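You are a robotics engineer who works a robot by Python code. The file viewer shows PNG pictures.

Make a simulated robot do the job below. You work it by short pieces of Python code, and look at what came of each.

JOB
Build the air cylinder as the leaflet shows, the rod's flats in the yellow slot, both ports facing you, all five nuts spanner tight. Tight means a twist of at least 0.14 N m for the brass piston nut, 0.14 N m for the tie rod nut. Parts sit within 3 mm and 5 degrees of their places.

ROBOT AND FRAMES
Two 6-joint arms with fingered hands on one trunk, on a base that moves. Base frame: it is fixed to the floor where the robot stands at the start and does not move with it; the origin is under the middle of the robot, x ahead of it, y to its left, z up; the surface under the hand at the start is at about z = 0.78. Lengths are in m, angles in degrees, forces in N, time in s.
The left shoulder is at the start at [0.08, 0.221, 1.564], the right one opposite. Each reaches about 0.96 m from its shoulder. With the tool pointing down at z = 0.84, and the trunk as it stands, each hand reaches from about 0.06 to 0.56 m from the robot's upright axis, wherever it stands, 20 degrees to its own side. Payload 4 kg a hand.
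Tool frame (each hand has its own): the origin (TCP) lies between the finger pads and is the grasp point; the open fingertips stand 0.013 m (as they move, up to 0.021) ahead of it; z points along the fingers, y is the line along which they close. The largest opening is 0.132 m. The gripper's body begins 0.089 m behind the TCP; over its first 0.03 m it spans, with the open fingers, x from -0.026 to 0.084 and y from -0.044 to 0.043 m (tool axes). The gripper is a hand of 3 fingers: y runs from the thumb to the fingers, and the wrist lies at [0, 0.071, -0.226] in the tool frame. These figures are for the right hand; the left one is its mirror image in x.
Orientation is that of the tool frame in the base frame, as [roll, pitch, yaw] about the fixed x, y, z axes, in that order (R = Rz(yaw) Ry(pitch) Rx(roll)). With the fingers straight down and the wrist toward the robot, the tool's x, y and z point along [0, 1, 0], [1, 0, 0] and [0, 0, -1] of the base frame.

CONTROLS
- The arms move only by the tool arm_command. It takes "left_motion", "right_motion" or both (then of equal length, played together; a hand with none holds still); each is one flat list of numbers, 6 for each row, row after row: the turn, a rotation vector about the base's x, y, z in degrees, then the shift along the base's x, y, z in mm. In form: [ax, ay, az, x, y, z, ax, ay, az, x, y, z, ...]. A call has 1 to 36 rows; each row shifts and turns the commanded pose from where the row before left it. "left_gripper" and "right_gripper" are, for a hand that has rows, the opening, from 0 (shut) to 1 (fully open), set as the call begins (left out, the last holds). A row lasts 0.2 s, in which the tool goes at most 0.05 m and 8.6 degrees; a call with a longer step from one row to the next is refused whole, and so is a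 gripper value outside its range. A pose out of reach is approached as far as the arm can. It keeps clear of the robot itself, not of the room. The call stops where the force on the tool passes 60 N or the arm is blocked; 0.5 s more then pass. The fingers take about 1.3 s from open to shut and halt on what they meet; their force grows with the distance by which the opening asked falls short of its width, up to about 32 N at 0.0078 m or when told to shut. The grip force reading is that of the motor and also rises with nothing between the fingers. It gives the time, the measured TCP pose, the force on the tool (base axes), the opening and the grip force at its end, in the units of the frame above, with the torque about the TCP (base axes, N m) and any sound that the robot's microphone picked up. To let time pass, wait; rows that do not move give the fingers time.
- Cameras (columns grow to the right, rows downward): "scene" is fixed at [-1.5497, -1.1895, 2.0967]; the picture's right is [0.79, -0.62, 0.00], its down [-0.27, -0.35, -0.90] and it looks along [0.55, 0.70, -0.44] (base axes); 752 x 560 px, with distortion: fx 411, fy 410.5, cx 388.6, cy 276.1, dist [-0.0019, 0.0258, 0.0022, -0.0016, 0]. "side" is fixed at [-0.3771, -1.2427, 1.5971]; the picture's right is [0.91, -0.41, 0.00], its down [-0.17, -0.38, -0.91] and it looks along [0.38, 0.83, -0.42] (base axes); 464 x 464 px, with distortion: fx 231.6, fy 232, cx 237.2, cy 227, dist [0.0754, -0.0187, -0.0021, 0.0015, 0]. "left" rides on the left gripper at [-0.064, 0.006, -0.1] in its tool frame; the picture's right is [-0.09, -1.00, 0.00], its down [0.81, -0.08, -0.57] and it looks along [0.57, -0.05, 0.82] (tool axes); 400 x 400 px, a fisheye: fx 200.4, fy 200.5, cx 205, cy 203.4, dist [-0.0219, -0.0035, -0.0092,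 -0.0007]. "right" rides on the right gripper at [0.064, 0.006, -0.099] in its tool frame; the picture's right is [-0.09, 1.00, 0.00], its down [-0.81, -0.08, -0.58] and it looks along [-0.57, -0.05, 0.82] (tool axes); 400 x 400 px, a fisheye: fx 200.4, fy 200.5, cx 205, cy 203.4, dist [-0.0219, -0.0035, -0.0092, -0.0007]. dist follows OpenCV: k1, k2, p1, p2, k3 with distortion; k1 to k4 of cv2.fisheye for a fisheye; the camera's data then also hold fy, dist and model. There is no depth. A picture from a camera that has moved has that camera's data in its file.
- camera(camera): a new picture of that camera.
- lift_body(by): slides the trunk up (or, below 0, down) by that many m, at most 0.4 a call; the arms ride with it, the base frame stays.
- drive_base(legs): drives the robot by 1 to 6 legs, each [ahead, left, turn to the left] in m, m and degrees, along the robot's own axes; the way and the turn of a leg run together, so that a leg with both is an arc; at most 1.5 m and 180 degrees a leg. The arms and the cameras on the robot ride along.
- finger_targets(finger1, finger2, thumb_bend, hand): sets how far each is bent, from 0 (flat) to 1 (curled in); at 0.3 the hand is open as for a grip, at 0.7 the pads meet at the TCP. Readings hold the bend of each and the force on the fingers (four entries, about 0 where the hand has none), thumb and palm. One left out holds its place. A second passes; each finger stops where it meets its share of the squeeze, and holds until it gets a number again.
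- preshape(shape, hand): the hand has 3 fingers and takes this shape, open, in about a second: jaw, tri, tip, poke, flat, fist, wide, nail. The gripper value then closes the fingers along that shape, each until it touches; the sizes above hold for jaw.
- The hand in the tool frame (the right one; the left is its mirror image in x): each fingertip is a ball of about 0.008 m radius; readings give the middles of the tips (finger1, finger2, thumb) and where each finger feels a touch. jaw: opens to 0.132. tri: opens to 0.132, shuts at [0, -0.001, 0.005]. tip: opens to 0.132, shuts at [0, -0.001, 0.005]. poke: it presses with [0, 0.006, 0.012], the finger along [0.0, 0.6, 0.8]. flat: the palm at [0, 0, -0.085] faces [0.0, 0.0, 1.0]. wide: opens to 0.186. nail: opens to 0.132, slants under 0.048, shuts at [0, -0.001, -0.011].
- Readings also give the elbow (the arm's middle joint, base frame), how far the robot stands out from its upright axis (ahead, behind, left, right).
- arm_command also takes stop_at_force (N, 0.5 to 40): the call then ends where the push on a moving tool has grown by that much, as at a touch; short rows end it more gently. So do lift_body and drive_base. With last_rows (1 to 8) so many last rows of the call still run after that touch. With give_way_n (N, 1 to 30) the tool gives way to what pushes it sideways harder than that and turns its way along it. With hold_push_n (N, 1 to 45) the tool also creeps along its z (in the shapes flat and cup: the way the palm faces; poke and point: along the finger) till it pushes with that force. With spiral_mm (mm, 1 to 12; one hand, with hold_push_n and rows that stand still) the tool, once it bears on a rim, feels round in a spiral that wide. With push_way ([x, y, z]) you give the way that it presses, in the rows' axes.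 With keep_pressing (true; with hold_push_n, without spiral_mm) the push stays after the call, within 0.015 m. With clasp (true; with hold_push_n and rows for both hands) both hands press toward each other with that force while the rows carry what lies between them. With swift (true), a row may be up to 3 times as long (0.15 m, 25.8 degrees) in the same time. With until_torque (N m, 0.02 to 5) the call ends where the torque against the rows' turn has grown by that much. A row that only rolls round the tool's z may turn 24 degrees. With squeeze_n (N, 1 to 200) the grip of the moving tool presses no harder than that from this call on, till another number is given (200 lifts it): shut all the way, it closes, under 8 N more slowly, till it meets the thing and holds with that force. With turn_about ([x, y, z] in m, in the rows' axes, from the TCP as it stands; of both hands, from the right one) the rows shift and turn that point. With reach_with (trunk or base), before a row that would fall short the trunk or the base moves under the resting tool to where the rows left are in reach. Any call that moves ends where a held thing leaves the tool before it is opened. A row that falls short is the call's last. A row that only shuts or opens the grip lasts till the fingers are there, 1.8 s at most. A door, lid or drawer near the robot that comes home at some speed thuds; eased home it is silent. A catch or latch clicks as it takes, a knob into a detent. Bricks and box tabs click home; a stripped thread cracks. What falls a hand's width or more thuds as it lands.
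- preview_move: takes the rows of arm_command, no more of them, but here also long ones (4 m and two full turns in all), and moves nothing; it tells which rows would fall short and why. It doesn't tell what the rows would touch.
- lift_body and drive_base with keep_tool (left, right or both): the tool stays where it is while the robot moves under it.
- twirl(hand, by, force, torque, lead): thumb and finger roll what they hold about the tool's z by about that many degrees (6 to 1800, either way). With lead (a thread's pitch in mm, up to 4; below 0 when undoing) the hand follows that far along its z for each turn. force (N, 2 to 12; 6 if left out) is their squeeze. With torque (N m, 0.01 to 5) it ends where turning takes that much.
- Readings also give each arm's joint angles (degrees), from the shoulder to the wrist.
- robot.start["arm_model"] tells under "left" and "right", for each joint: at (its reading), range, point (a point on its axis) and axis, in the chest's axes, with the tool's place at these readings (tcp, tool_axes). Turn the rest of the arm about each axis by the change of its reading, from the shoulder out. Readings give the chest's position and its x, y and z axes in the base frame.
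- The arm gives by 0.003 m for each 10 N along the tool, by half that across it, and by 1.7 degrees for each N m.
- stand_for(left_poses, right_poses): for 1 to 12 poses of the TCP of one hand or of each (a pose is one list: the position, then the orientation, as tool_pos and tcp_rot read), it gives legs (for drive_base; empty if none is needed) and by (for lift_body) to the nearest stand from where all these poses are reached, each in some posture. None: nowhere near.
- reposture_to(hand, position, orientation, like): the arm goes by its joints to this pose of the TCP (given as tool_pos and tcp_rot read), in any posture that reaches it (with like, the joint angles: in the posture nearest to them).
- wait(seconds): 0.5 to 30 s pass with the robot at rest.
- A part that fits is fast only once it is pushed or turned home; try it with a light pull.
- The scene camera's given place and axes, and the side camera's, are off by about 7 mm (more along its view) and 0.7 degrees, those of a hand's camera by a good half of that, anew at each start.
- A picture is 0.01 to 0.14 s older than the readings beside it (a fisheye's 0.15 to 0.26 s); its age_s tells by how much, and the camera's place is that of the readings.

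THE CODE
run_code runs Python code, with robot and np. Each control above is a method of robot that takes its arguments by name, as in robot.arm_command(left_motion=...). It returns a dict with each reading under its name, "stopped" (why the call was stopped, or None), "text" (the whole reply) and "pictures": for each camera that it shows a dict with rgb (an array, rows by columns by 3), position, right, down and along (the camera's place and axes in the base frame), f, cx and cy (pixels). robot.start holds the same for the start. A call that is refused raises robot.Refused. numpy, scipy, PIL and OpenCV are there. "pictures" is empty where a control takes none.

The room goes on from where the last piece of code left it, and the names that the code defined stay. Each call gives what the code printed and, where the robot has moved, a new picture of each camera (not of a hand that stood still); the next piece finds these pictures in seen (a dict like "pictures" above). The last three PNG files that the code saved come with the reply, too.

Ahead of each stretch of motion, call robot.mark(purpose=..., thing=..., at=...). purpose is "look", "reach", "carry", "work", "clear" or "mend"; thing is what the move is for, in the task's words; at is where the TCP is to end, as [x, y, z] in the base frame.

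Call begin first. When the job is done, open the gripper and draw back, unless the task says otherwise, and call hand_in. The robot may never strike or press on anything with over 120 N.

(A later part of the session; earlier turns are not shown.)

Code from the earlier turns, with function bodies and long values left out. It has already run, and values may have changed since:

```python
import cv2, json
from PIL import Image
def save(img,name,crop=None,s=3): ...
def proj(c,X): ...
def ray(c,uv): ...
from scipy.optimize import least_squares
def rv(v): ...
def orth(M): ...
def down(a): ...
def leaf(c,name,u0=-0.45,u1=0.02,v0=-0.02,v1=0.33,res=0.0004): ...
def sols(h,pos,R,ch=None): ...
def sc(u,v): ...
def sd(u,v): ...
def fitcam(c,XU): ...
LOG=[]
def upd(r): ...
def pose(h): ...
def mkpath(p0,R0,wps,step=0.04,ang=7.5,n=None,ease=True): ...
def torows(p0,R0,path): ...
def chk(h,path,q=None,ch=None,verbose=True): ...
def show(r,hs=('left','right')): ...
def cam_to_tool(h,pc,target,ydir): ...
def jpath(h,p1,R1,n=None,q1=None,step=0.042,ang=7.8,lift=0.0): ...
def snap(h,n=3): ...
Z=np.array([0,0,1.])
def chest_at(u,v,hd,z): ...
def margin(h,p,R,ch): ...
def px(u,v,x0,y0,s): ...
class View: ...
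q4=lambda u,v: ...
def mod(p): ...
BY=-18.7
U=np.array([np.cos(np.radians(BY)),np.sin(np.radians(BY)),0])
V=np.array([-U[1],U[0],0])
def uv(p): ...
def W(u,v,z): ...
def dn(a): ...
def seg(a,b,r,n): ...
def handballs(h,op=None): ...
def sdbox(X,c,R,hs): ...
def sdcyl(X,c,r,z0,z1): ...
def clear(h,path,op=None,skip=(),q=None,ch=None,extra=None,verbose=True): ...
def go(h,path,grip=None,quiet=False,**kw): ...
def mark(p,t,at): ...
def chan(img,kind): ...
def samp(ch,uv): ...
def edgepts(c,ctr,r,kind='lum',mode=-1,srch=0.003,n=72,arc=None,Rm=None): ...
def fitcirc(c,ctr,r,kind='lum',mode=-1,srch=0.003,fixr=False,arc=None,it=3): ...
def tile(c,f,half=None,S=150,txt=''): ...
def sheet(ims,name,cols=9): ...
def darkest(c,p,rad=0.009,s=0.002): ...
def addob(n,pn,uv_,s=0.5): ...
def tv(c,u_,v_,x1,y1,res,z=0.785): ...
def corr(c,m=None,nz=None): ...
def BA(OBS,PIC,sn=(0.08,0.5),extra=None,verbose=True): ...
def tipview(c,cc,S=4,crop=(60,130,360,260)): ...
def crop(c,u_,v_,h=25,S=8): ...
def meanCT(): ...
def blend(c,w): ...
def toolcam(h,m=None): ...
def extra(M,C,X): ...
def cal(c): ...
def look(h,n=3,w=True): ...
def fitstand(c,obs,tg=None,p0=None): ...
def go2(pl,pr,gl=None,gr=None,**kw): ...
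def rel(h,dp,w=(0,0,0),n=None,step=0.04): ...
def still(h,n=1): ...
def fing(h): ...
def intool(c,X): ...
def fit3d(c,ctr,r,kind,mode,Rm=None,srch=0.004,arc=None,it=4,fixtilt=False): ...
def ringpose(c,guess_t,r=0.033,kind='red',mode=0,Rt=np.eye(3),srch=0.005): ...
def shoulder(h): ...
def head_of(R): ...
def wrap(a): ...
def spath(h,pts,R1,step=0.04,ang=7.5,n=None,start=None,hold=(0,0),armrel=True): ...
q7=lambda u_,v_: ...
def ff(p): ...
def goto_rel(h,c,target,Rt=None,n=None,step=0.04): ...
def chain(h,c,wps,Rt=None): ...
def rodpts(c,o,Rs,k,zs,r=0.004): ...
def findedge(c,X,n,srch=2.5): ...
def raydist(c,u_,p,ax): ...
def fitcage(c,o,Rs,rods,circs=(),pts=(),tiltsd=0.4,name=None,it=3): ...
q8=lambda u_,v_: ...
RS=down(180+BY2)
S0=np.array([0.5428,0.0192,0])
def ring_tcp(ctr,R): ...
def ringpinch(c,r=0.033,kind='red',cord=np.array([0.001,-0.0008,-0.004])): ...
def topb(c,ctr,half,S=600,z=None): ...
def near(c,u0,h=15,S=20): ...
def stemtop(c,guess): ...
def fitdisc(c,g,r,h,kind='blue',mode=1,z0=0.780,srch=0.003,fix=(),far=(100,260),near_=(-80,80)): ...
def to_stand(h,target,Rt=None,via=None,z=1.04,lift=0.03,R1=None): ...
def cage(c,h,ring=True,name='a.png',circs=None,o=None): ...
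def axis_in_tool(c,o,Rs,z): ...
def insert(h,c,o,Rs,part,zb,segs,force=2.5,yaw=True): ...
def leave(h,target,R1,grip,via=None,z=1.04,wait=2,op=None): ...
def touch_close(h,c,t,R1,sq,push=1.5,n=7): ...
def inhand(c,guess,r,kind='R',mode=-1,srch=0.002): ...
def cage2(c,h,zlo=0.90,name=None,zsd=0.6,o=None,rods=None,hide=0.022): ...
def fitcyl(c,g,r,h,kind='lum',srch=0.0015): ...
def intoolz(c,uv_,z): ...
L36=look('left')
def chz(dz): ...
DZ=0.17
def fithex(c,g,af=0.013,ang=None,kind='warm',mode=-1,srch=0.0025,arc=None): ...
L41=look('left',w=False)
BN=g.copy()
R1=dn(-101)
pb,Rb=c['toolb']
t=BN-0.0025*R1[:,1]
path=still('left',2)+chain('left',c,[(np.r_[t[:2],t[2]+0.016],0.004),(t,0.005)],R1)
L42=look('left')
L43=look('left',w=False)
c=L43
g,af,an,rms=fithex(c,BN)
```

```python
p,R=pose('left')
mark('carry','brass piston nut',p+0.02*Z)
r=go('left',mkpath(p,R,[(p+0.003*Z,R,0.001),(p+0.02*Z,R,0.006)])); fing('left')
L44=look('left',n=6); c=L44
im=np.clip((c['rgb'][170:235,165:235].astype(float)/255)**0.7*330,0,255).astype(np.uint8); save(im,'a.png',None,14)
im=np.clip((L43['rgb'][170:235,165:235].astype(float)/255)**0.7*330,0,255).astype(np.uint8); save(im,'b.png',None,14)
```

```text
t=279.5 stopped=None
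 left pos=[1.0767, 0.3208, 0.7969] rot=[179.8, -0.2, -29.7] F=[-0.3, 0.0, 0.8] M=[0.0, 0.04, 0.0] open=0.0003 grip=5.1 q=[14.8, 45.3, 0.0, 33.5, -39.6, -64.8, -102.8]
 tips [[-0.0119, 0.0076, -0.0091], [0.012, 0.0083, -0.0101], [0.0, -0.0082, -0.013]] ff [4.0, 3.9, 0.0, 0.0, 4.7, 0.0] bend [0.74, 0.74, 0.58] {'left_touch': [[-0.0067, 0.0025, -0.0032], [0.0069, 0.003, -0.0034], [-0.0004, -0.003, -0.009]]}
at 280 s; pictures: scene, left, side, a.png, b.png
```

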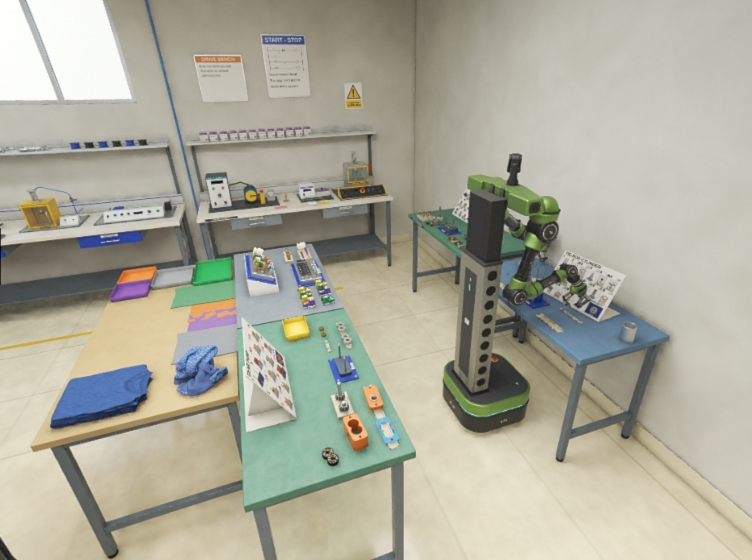

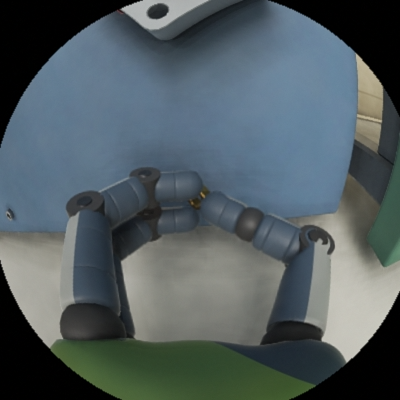

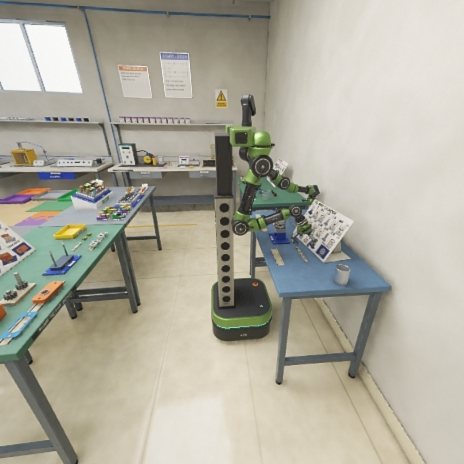

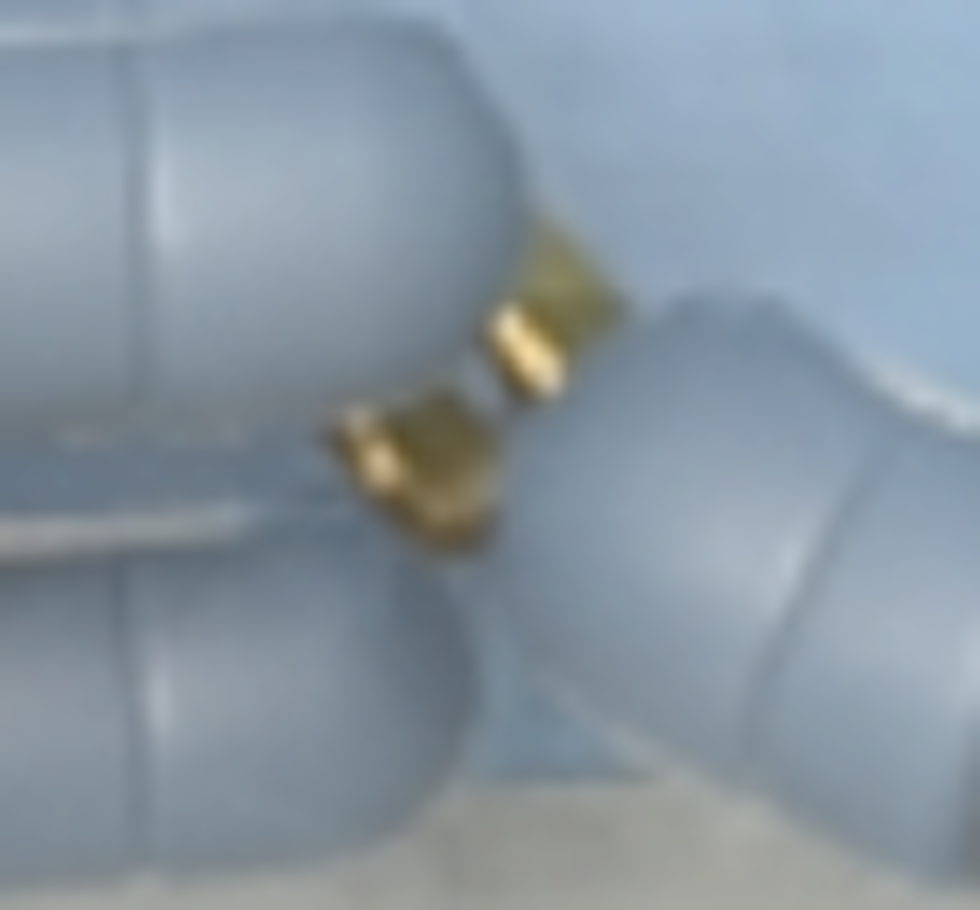

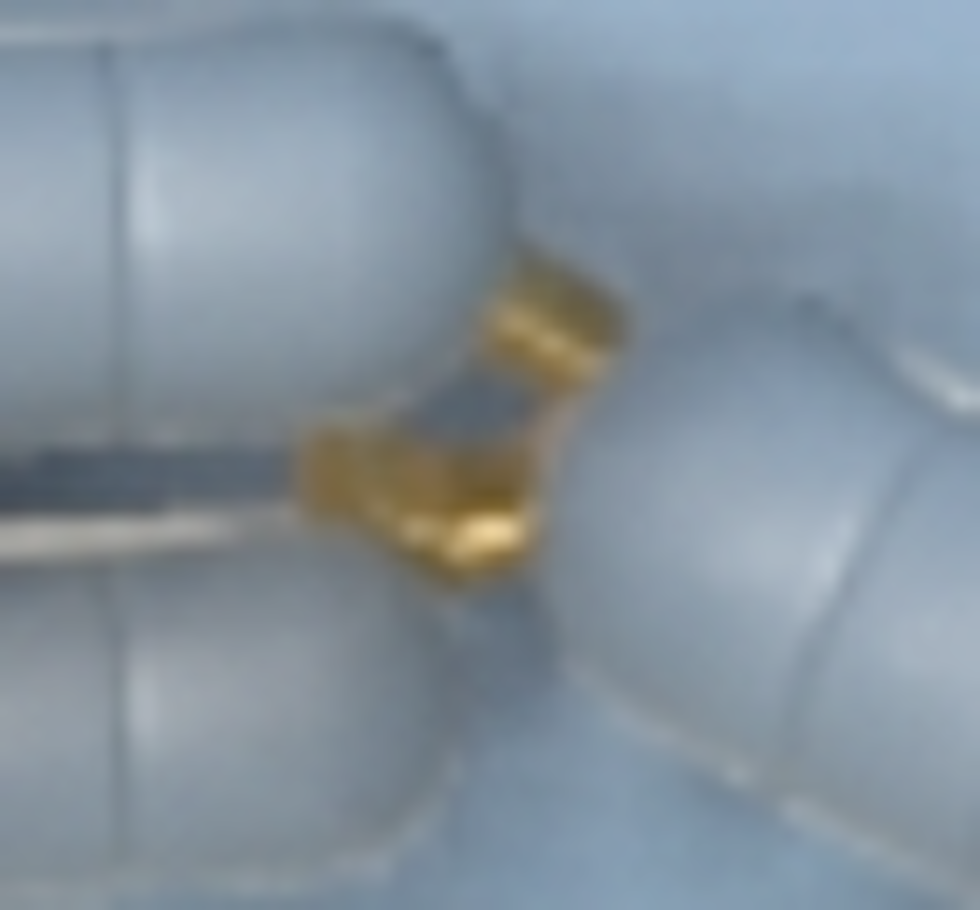

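```python
def nutdraw(c,ct,w,name=None,crop=(165,170,235,235),S=14,af=0.013,h=0.0065,rh=0.0036,im=None,gain=True,Rw=None,cw=None):
    "ct: centre of the nut in tool, w: rotvec(deg) in tool; flats normal to y"
    p,R=c['toolb']; x0,y0,x1,y1=crop
    if im is None:
        im=c['rgb'][y0:y1,x0:x1]
        if gain: im=np.clip((im.astype(float)/255)**0.7*330,0,255).astype(np.uint8)
        im=cv2.resize(np.ascontiguousarray(im),None,fx=S,fy=S,interpolation=cv2.INTER_CUBIC)
    Rn=R@rv(w) if Rw is None else Rw; o=p+R@np.array(ct) if cw is None else cw
    th=np.radians(np.arange(7)*60); rc=af/np.sqrt(3)
    def poly(X,col):
        q=proj(c,o+X@Rn.T); q=((q-[x0,y0]+.5)*S-.5)
        cv2.polylines(im,[np.round(q*8).astype(np.int32)],False,col,1,cv2.LINE_AA,3)
    T=np.c_[rc*np.cos(th),rc*np.sin(th),0*th-h/2]; B=T+[0,0,h]
    poly(T,(0,255,0)); poly(B,(255,0,0))
    for a,b in zip(T,B): poly(np.array([a,b]),(255,255,0))
    t=np.linspace(0,2*np.pi,30); poly(np.c_[rh*np.cos(t),rh*np.sin(t),0*t-h/2],(0,255,0)); poly(np.c_[rh*np.cos(t),rh*np.sin(t),0*t+h/2],(255,0,0))
    if name: Image.fromarray(im).save(name)
    return im
ims=[nutdraw(L43,[-0.0003,0.0025,-0.006],[0,0,0],S=8,crop=(175,178,225,222))]
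for a,ct_ in ((15,[0,0.0015,-0.005]),(22,[0,0.001,-0.005]),(30,[0,0.001,-0.005]),(-15,[0,0.001,-0.005]),(-30,[0,0.001,-0.005])):
    ims.append(nutdraw(L44,ct_,[a,0,0],S=8,crop=(175,178,225,222)))
sheet(ims,'a.png',3)
```

```text
at 280 s; pictures: a.png
```

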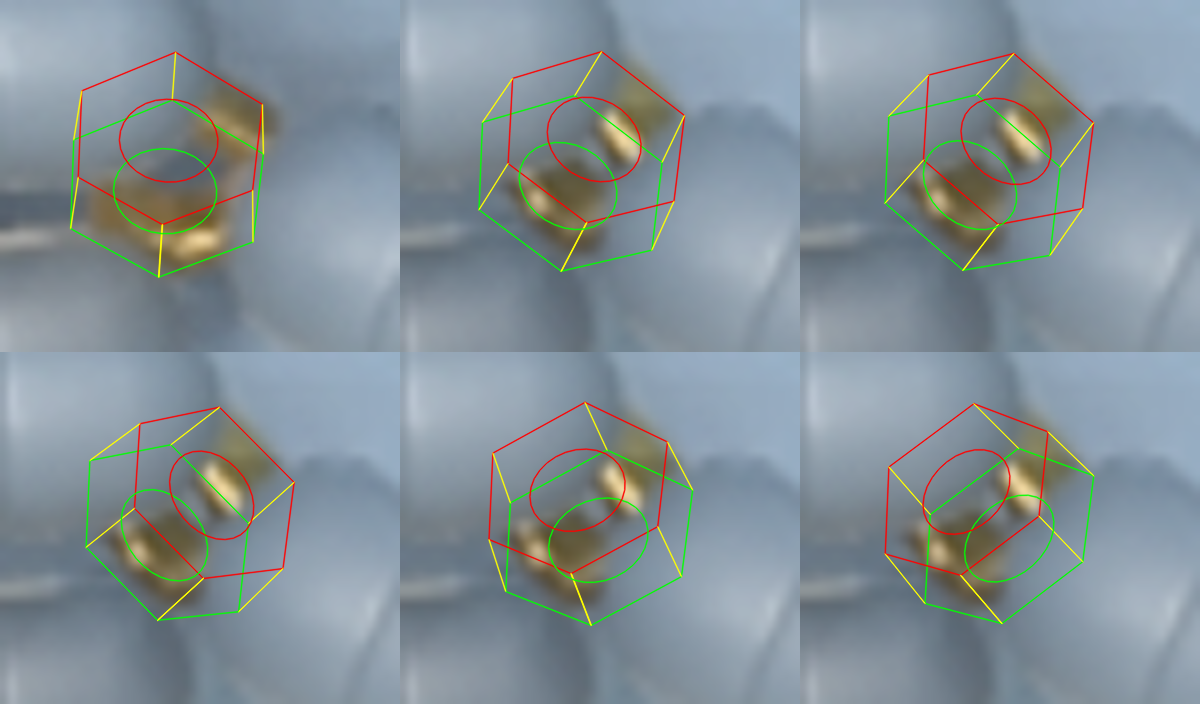

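```python
def nutfit(c,lines,pts,x0,crop=(165,170),S=14):
    p,R=c['toolb']; rc=0.013/np.sqrt(3); h=0.0065
    def V_(k,top): a=np.radians(60*k); return np.array([rc*np.cos(a),rc*np.sin(a),-h/2 if top else h/2])
    def f(x):
        Rn=R@rv(x[3:]); o=p+R@x[:3]/1000; res=[]
        P=lambda v:(proj(c,o+Rn@v)-crop+.5)*S-.5
        for (k1,k2,top),uvs in lines:
            a,b=P(V_(k1,top)),P(V_(k2,top)); n=np.array([a[1]-b[1],b[0]-a[0]]); n/=np.linalg.norm(n)
            res+=[(np.array(u_)-a)@n/5 for u_ in uvs]
        for (k,top),u_ in pts: res+=list((P(V_(k,top))-u_)/10)
        res+=[(x[0]+0.3)/0.5,x[4]/2,x[5]/2]; return res
    s=least_squares(f,x0); print(np.round(s.x,1),np.round(s.fun,1)); return s.x
nutfit(L43,[((3,4,False),[(525,245),(625,315)]),((3,4,True),[(510,312),(605,365)]),((0,1,True),[(330,520),(440,582)])],[((4,False),(635,322)),((0,True),(460,592))],[0,2,-6,0,0,0])
x=nutfit(L44,[((3,4,False),[(548,220),(625,295)]),((3,4,True),[(518,303),(568,368)]),((0,1,True),[(330,437),(430,545)])],[((4,False),(632,305)),((0,True),(452,562))],[0,1,-5,30,0,0])
nutdraw(L44,x[:3]/1000,x[3:],'a.png')
for tl in (25,30,35):
  for a in (180,-90,-135):
    Rt=dn(a)@rv([-tl,0,0]); print(tl,a,[np.round(q).astype(int).tolist() for q in sols('left',np.r_[S0[:2],0.94],Rt,chz(DZ))], [np.round(q).astype(int).tolist() for q in sols('left',np.r_[S0[:2],1.04],Rt,chz(DZ))])
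```

```text
[ 0.8  0.9 -4.6  1.8  0.7  0.8] [ 1.8  2.7  0.2 -1.   1.3  1.9  0.3 -1.5 -0.9  0.7  2.2  0.3  0.4]
[ 0.7  0.7 -1.7 30.3 -0.  -2.3] [ 2.3  2.6 -2.4  0.2  2.1  0.5  2.2  0.  -2.1 -1.3  1.9 -0.  -1.1]
25 180 [[-43, -8, 0, 107, -10, -88, -137]] [[-43, -5, 0, 121, -11, -105, -140]]
25 -90 [[-43, -14, 0, 113, -11, -108, -50]] []
25 -135 [[-41, -11, 0, 110, -15, -98, -96]] [[-41, -8, 0, 124, -16, -114, -101], [-41, -8, 0, 124, 164, 114, 79]]
30 180 [[-41, -5, 0, 104, -6, -91, -140]] [[-41, -3, 0, 118, -7, -108, -142]]
30 -90 [[-40, -17, 0, 114, -8, -104, -52]] []
30 -135 [[-38, -11, 0, 109, -10, -97, -99]] [[-38, -8, 0, 123, -11, -114, -102]]
35 180 [[-39, -3, 0, 101, -3, -94, -141]] [[-39, -1, 0, 115, -3, -110, -142]]
35 -90 [[-36, -18, 0, 115, -4, -99, -54]] []
35 -135 [[-34, -10, 0, 108, -5, -96, -102]] [[-34, -8, 0, 122, -5, -113, -103]]
at 280 s; pictures: a.png
```

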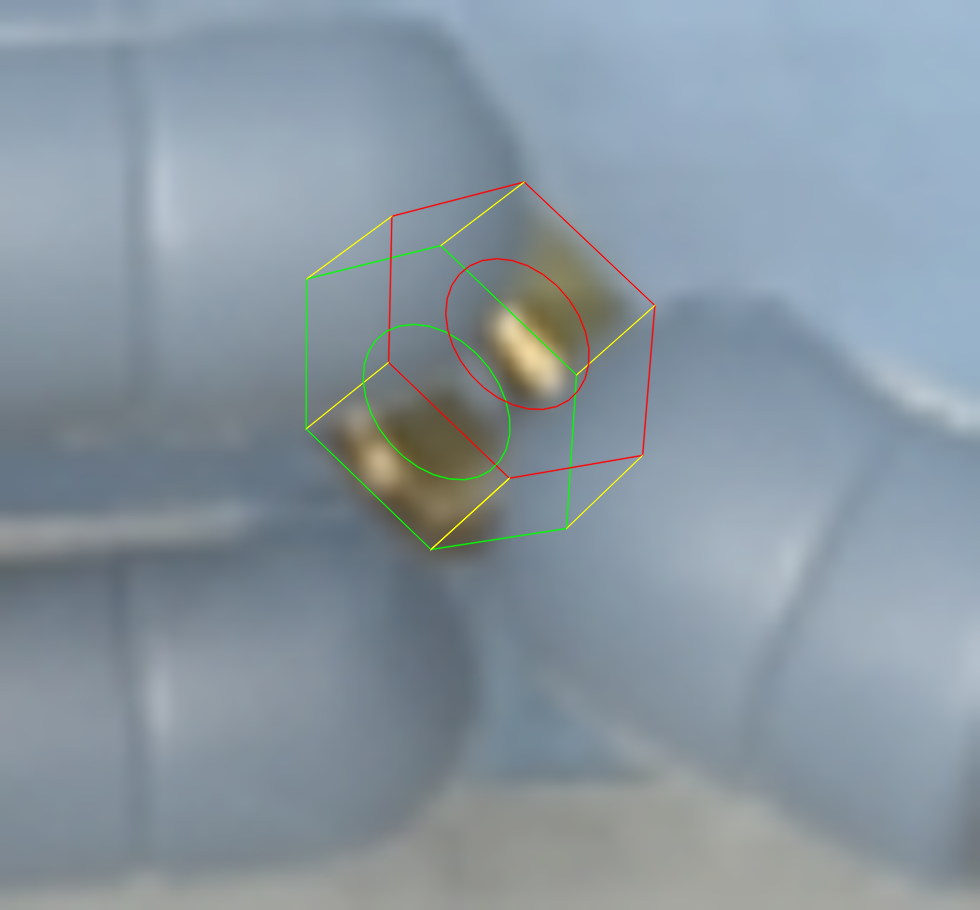

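```python
NC=np.array([-0.0003,0.0009,-0.0033]); NT=30
mark('carry','brass piston nut',np.r_[S0[:2],1.04])
r=go('left',rel('left',-0.02*U+0.015*Z,step=0.013),quiet=True)
r=upd(robot.lift_body(by=DZ)); show(r); fing('left')
p,R=pose('left'); t=np.r_[S0[:2],1.04]; R1=RS@rv([-15,0,0])
path=spath('left',[W(0.66,0.49,1.025),W(0.515,0.28,1.046),t],R1,step=0.036,ang=6.5)
clear('left',path)
r=go('left',path); fing('left')
L45=look('left',n=6); c=L45
nutdraw(c,x[:3]/1000,x[3:],'a.png'); save(c['rgb'],'b.png',(40,40,360,340),3)
```

```text
t=283.5 stopped=None
 left pos=[1.0567, 0.3272, 0.9812] rot=[179.8, -0.1, -29.7] F=[-0.6, 0.1, 0.0] M=[0.03, -0.01, 0.04] open=0.0012 grip=5.5 q=[15.3, 38.4, 0.0, 48.5, -37.5, -70.9, -108.7]
 right pos=[0.5361, -0.2451, 1.0308] rot=[180.0, -0.2, -138.5] F=[0.0, 0.0, -0.7] M=[-0.01, 0.01, -0.01] open=0.0478 grip=0.0 q=[0.4, -23.1, 0.0, 133.1, -19.4, -74.6, -151.4]
 tips [[-0.0119, 0.0076, -0.0091], [0.0118, 0.0077, -0.0104], [-0.0008, -0.0069, -0.0141]] ff [3.2, 3.1, 0.0, 0.1, 3.6, 0.1] bend [0.74, 0.74, 0.58] {'left_touch': [[-0.0077, 0.0019, -0.0029], [0.0075, 0.0033, -0.0037], [0.0006, -0.0035, -0.0088]]}
left 20 rows; ikerr 0.0 jump 11 margin 14 [ -49   -9    0  125  -19  -98 -137] {'wall': (0.059, 0), 'cage': (0.006, 19)}
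t=288.7 stopped=None
 left pos=[0.5434, 0.0182, 1.041] rot=[165.0, 0.0, -109.2] F=[-0.4, 0.9, -0.3] M=[0.03, -0.02, -0.02] open=0.0012 grip=5.0 q=[-49.1, -8.8, 0.0, 125.3, -18.8, -98.9, -137.2]
 tips [[-0.0119, 0.0076, -0.0091], [0.0118, 0.0077, -0.0104], [-0.0008, -0.0069, -0.0141]] ff [3.0, 3.0, 0.1, 0.1, 3.3, 0.1] bend [0.74, 0.74, 0.58] {'left_touch': [[-0.0076, 0.0016, -0.003], [0.0071, 0.0028, -0.0045], [-0.0002, -0.003, -0.0088]]}
at 289 s; pictures: scene, right, left, side, a.png, b.png
```

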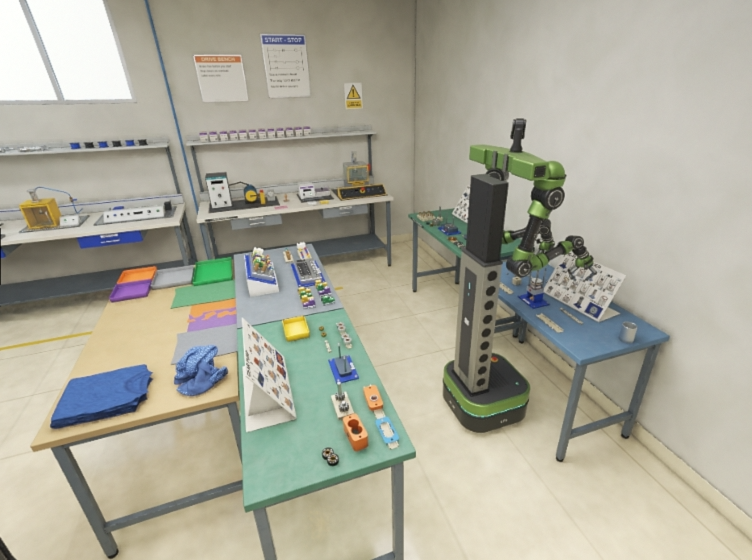

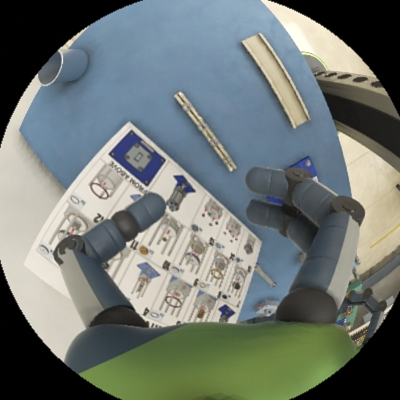

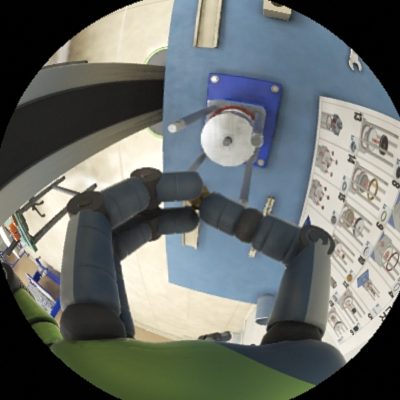

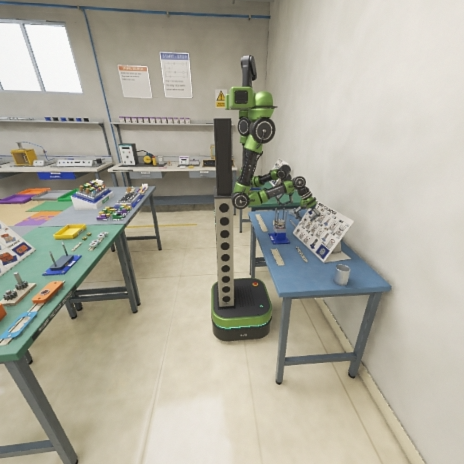

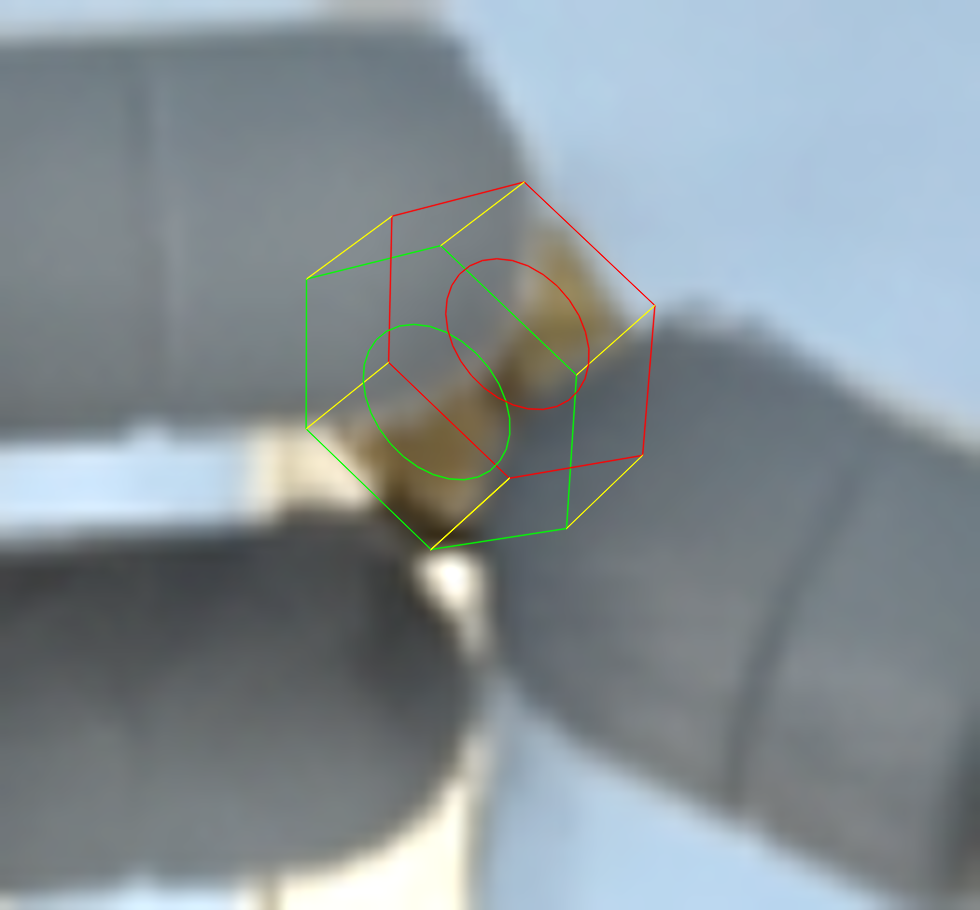

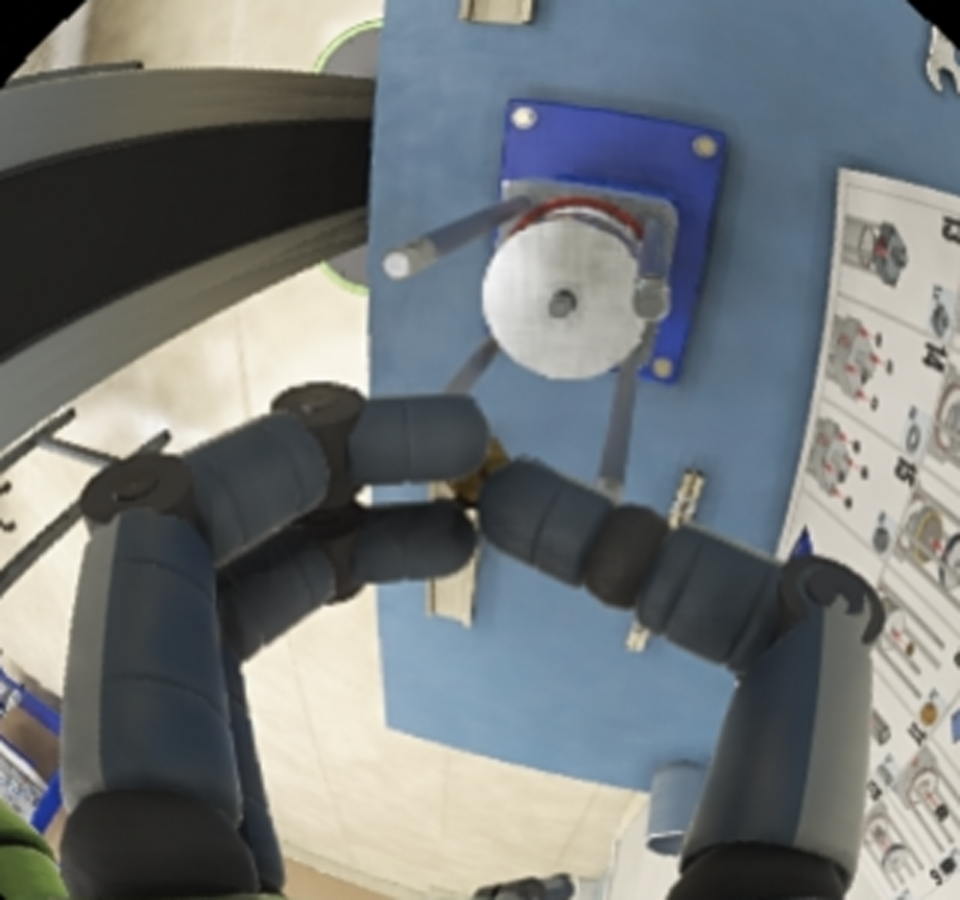

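```python
c=L45
def inx(c,uv_,x):
    p,R=c['toolb']; a=R.T@(c['position']-p); d=R.T@ray(c,uv_); return a+d*(x-a[0])/d[0]
for n_,u_,x_ in (('thumb tip',(522,505),0),('thumb DIP',(625,555),0),('thumb PIP',(825,600),-0.008),('f tip',(447,438),-0.012),('f DIP',(318,408),-0.021),('f PIP',(135,492),-0.022)):
    print(n_,inx(c,px(*u_,40,40,3),x_))
for u_ in ((655,510),(595,603)): print(inx(c,px(*u_,40,40,3),0))
c2=look('left',n=12,w=False)
im=c2['rgb'][178:222,175:225].astype(float); y=chan(im,'warm'); y=np.clip((y+25)*4,0,255).astype(np.uint8); y=np.dstack([y]*3)
ims=[]
for a in (40,50,60):
    ims.append(nutdraw(c2,[-0.0003,0.001,-0.0035],[a,0,0],S=8,crop=(175,178,225,222)))
for a in (40,50,60):
    ims.append(nutdraw(c2,[-0.0003,0.001,-0.0035],[a,0,0],S=8,crop=(175,178,225,222),im=cv2.resize(y,None,fx=8,fy=8,interpolation=cv2.INTER_CUBIC)))
sheet(ims,'a.png',3)
```

```text
thumb tip [ 0.     -0.0078 -0.0137]
thumb DIP [ 0.     -0.0249 -0.0259]
thumb PIP [-0.008  -0.0533 -0.0441]
f tip [-0.012   0.0064 -0.0124]
f DIP [-0.021   0.0262 -0.0213]
f PIP [-0.022   0.0447 -0.0474]
[ 0.     -0.0333 -0.0123]
[ 0.     -0.0182 -0.0376]
at 289 s; pictures: a.png
```

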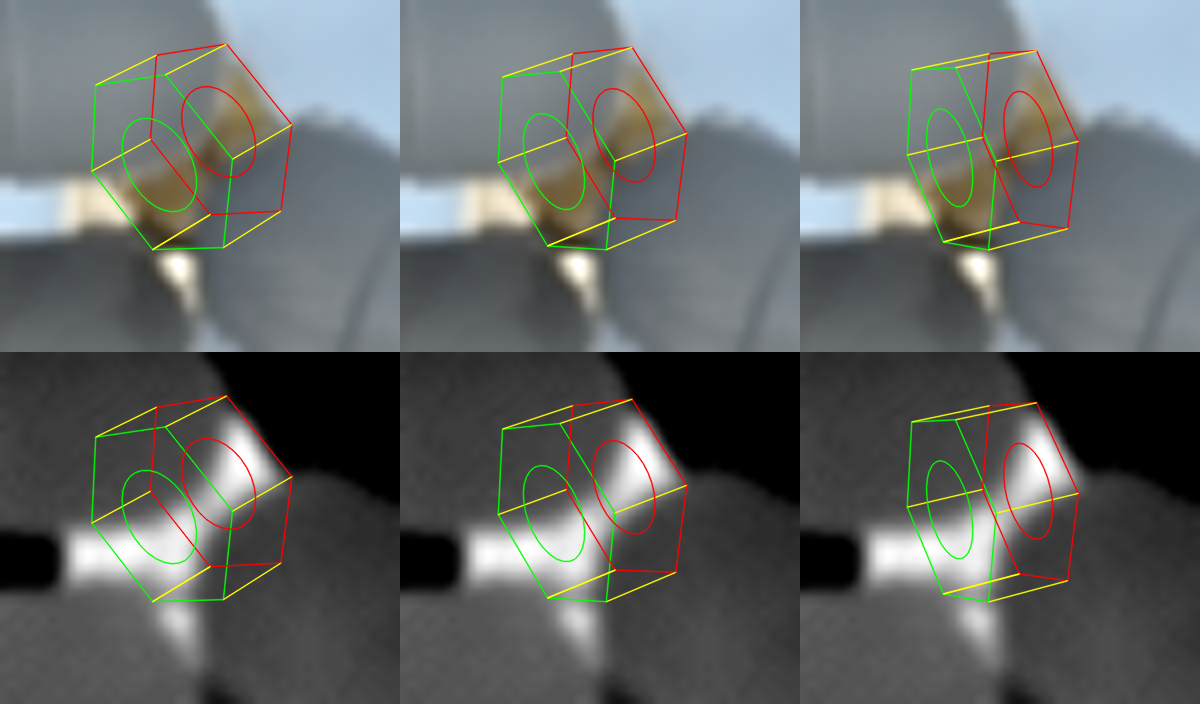

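```python
c=c2; L45=c2
f=fit3d(c,np.r_[S0[:2],0.927],0.031,'lum',-1,srch=0.003,fixtilt=True); print(uv(f['c']),f['rms'],f['n'])
f=fitcirc(c,np.r_[S0[:2],0.927],0.031,'lum',-1,0.003); print(uv(f['c']),f['r'],f['rms'],f['n'])
print(uv(c['toolb'][0]))
v=View(c,np.r_[f['c'][:2],0.93],0.00008,1000,1000,up=tuple(V)); v.circ(f['c'],0.031); v.circ(np.r_[f['c'][:2],0.9395],0.004,(255,0,0),n=16); v.circ(f['c'],0.0045,(0,255,0),n=16); v.save('a.png')
c=L36; f=fit3d(c,np.r_[S0[:2],0.927],0.031,'lum',2,srch=0.002,fixtilt=True); print(uv(f['c']))
v=View(c,np.r_[f['c'][:2],0.93],0.00004,800,800,up=tuple(V)); v.circ(f['c']+0.0125*Z,0.004,(255,0,0),n=16); v.circ(f['c'],0.0045,(0,255,0),n=16); v.save('b.png')
```

```text
[0.5064 0.1915 0.9258] 0.15063827072390665 109
[0.5065 0.1918 0.927 ] 0.030813131311370364 0.1765752277691785 66
[0.5084 0.19   1.0411]
[0.5085 0.1917 0.9272]
at 289 s; pictures: a.png, b.png
```

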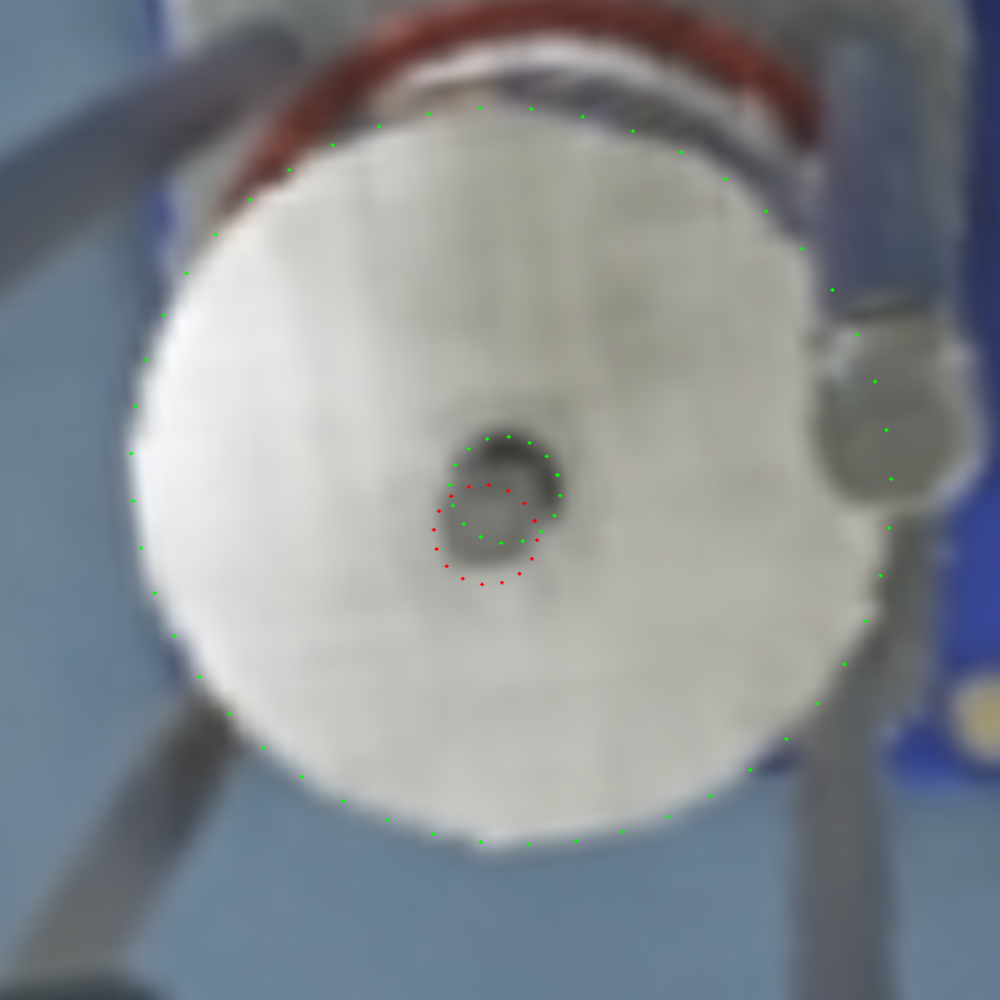

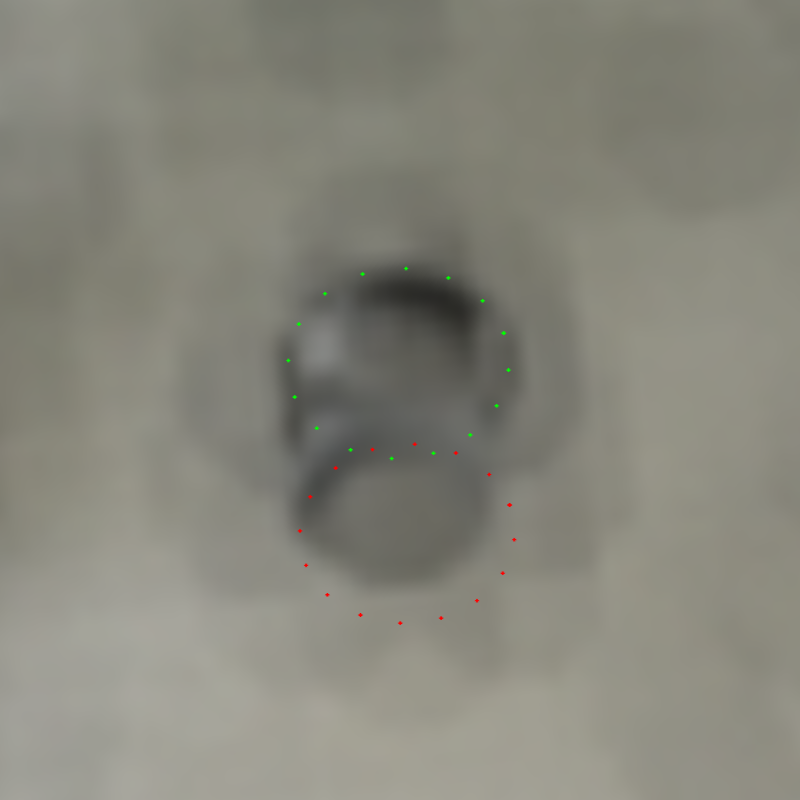

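```python
NC=np.array([-0.0003,0.001,-0.0035]); c=L45; pb,Rb=c['toolb']; p,R=pose('left')
RN=RS@rv([-45,0,0]); t=W(0.5065,0.1917,0.955)-RN@NC; t=t+p-pb
path=mkpath(p,R,[(np.r_[t[:2],1.028],RS@rv([-19,0,0]),0.013),(t,RN,0.014)],ang=5)
chk('left',path)
mark('carry','brass piston nut',np.r_[t[:2],0.938])
r=go('left',path); fing('left')
L46=look('left',n=8); c=L46
o,Rs=cage2(c,'left',name='b.png',zlo=0.925,rods={'NL':(0.93,0.997),'FL':(0.90,0.997),'NR':(0.98,0.997),'FR':(0.98,0.997)})
nutdraw(c,NC,[49,0,0],'a.png')
```

```text
left rows 8 worst 0.0 maxjump 6 end [ -35    1    0   95    3 -100 -145]
t=291.2 stopped=None
 left pos=[0.5395, 0.0195, 0.9508] rot=[135.1, 0.2, -109.3] F=[-0.2, 0.0, -0.1] M=[0.0, 0.03, 0.0] open=0.0012 grip=5.0 q=[-36.1, 0.9, 0.0, 95.5, 2.8, -100.6, -144.0]
 tips [[-0.0119, 0.0076, -0.0091], [0.0118, 0.0077, -0.0104], [-0.0008, -0.0069, -0.0141]] ff [3.2, 3.2, 0.0, 0.0, 3.4, 0.0] bend [0.74, 0.74, 0.58] {'left_touch': [[-0.0069, 0.0017, -0.0028], [0.0073, 0.0031, -0.0044], [-0.0002, -0.0025, -0.0091]]}
cage uv [0.5078 0.1919 0.886 ] tilt [-0.01 -0.27] yaw -19.09 n {'NL': 56, 'FL': 86, 'NR': 1, 'FR': 18} med 0.39
at 292 s; pictures: scene, left, side, b.png, a.png
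```

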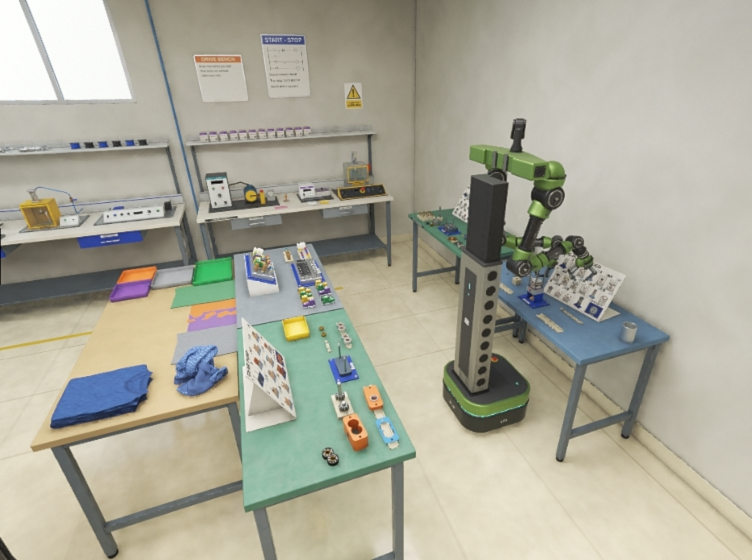

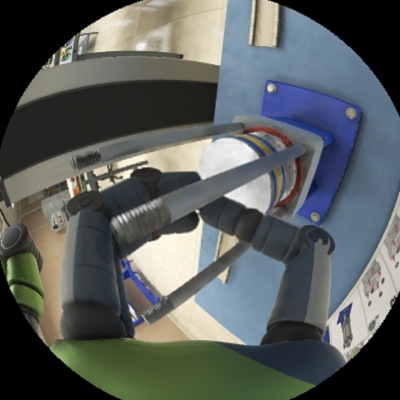

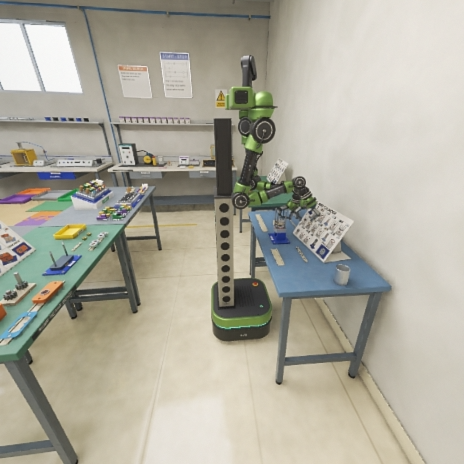

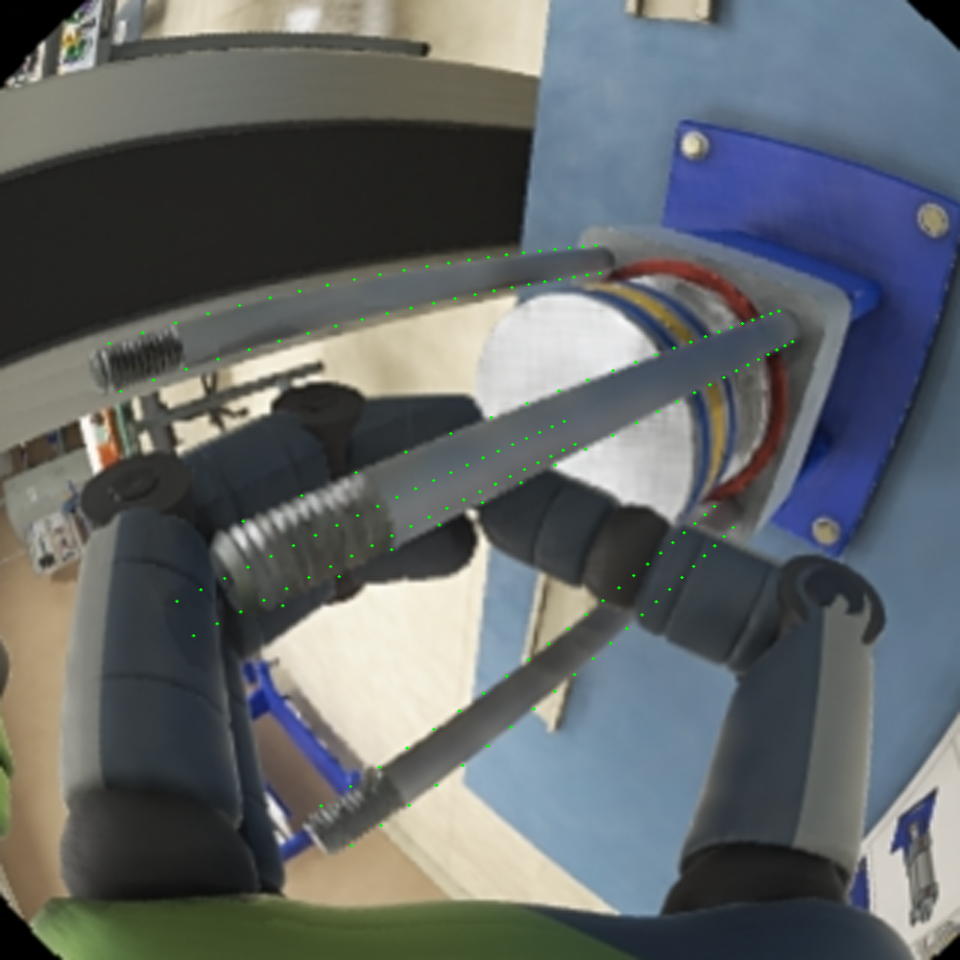

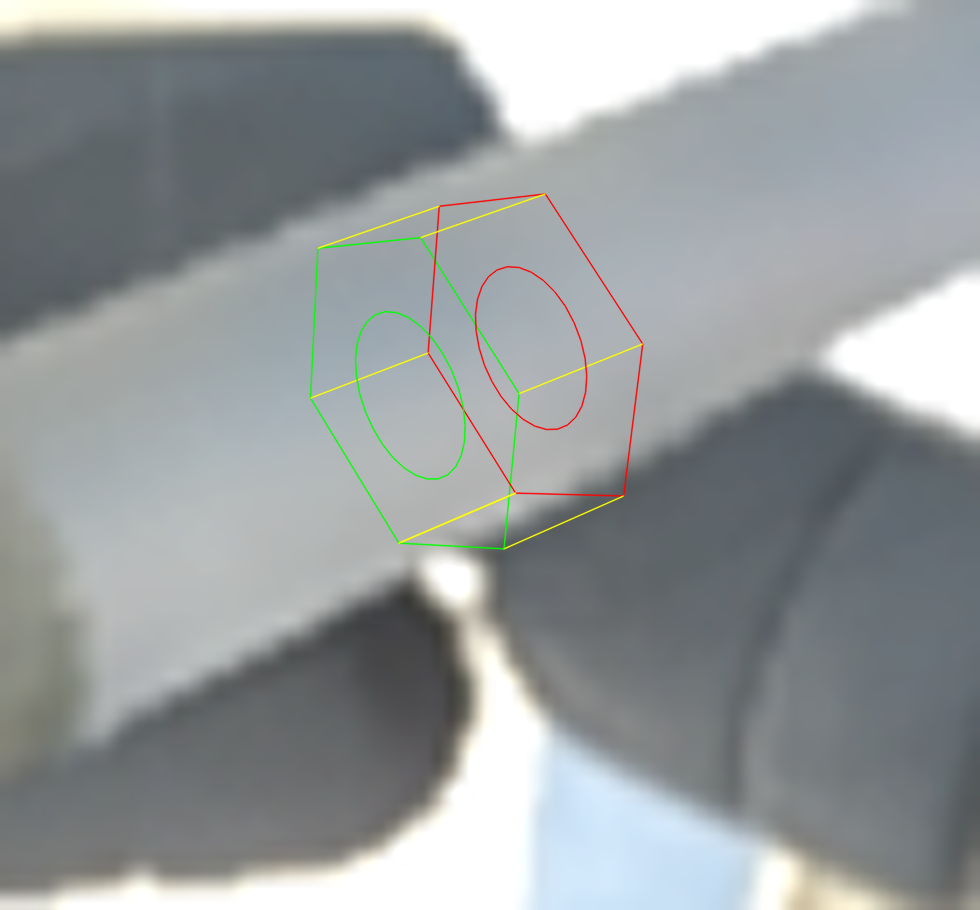

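```python
c=L46; pb,Rb=c['toolb']
o,Rs=cage2(c,'left',zlo=0.925,rods={'NL':(0.89,0.997),'FL':(0.89,0.997),'FR':(0.94,0.997)})
nc=pb+Rb@NC; print('nut',uv(nc),'axis at .938',uv(o+Rs[:,2]*0.052))
f=fit3d(c,np.r_[o[:2],0.927],0.031,'lum',-1,srch=0.003,fixtilt=True,arc=[(BY-32,BY+20),(BY+65,BY+200)]); print(uv(f['c']),f['rms'],f['n'])
v=View(c,np.r_[o[:2],0.93],0.0001,1000,1000); v.circ(f['c'],0.031); v.circ(np.r_[f['c'][:2],0.938],0.004,(255,0,0),n=16); v.circ(nc,0.007,(255,255,0),n=16); v.save('a.png')
print(np.degrees(np.arccos(-(Rb@rv([49,0,0]))[2,2])))
```

```text
cage uv [0.5073 0.1915 0.886 ] tilt [ 0.27 -0.13] yaw -19.12 n {'NL': 97, 'FL': 94, 'FR': 58} med 0.4
nut [0.5062 0.191  0.9541] axis at .938 [0.5076 0.1915 0.938 ]
[0.5073 0.1905 0.9257] 0.13990105458672186 36
4.193326958045217
at 292 s; pictures: a.png
```

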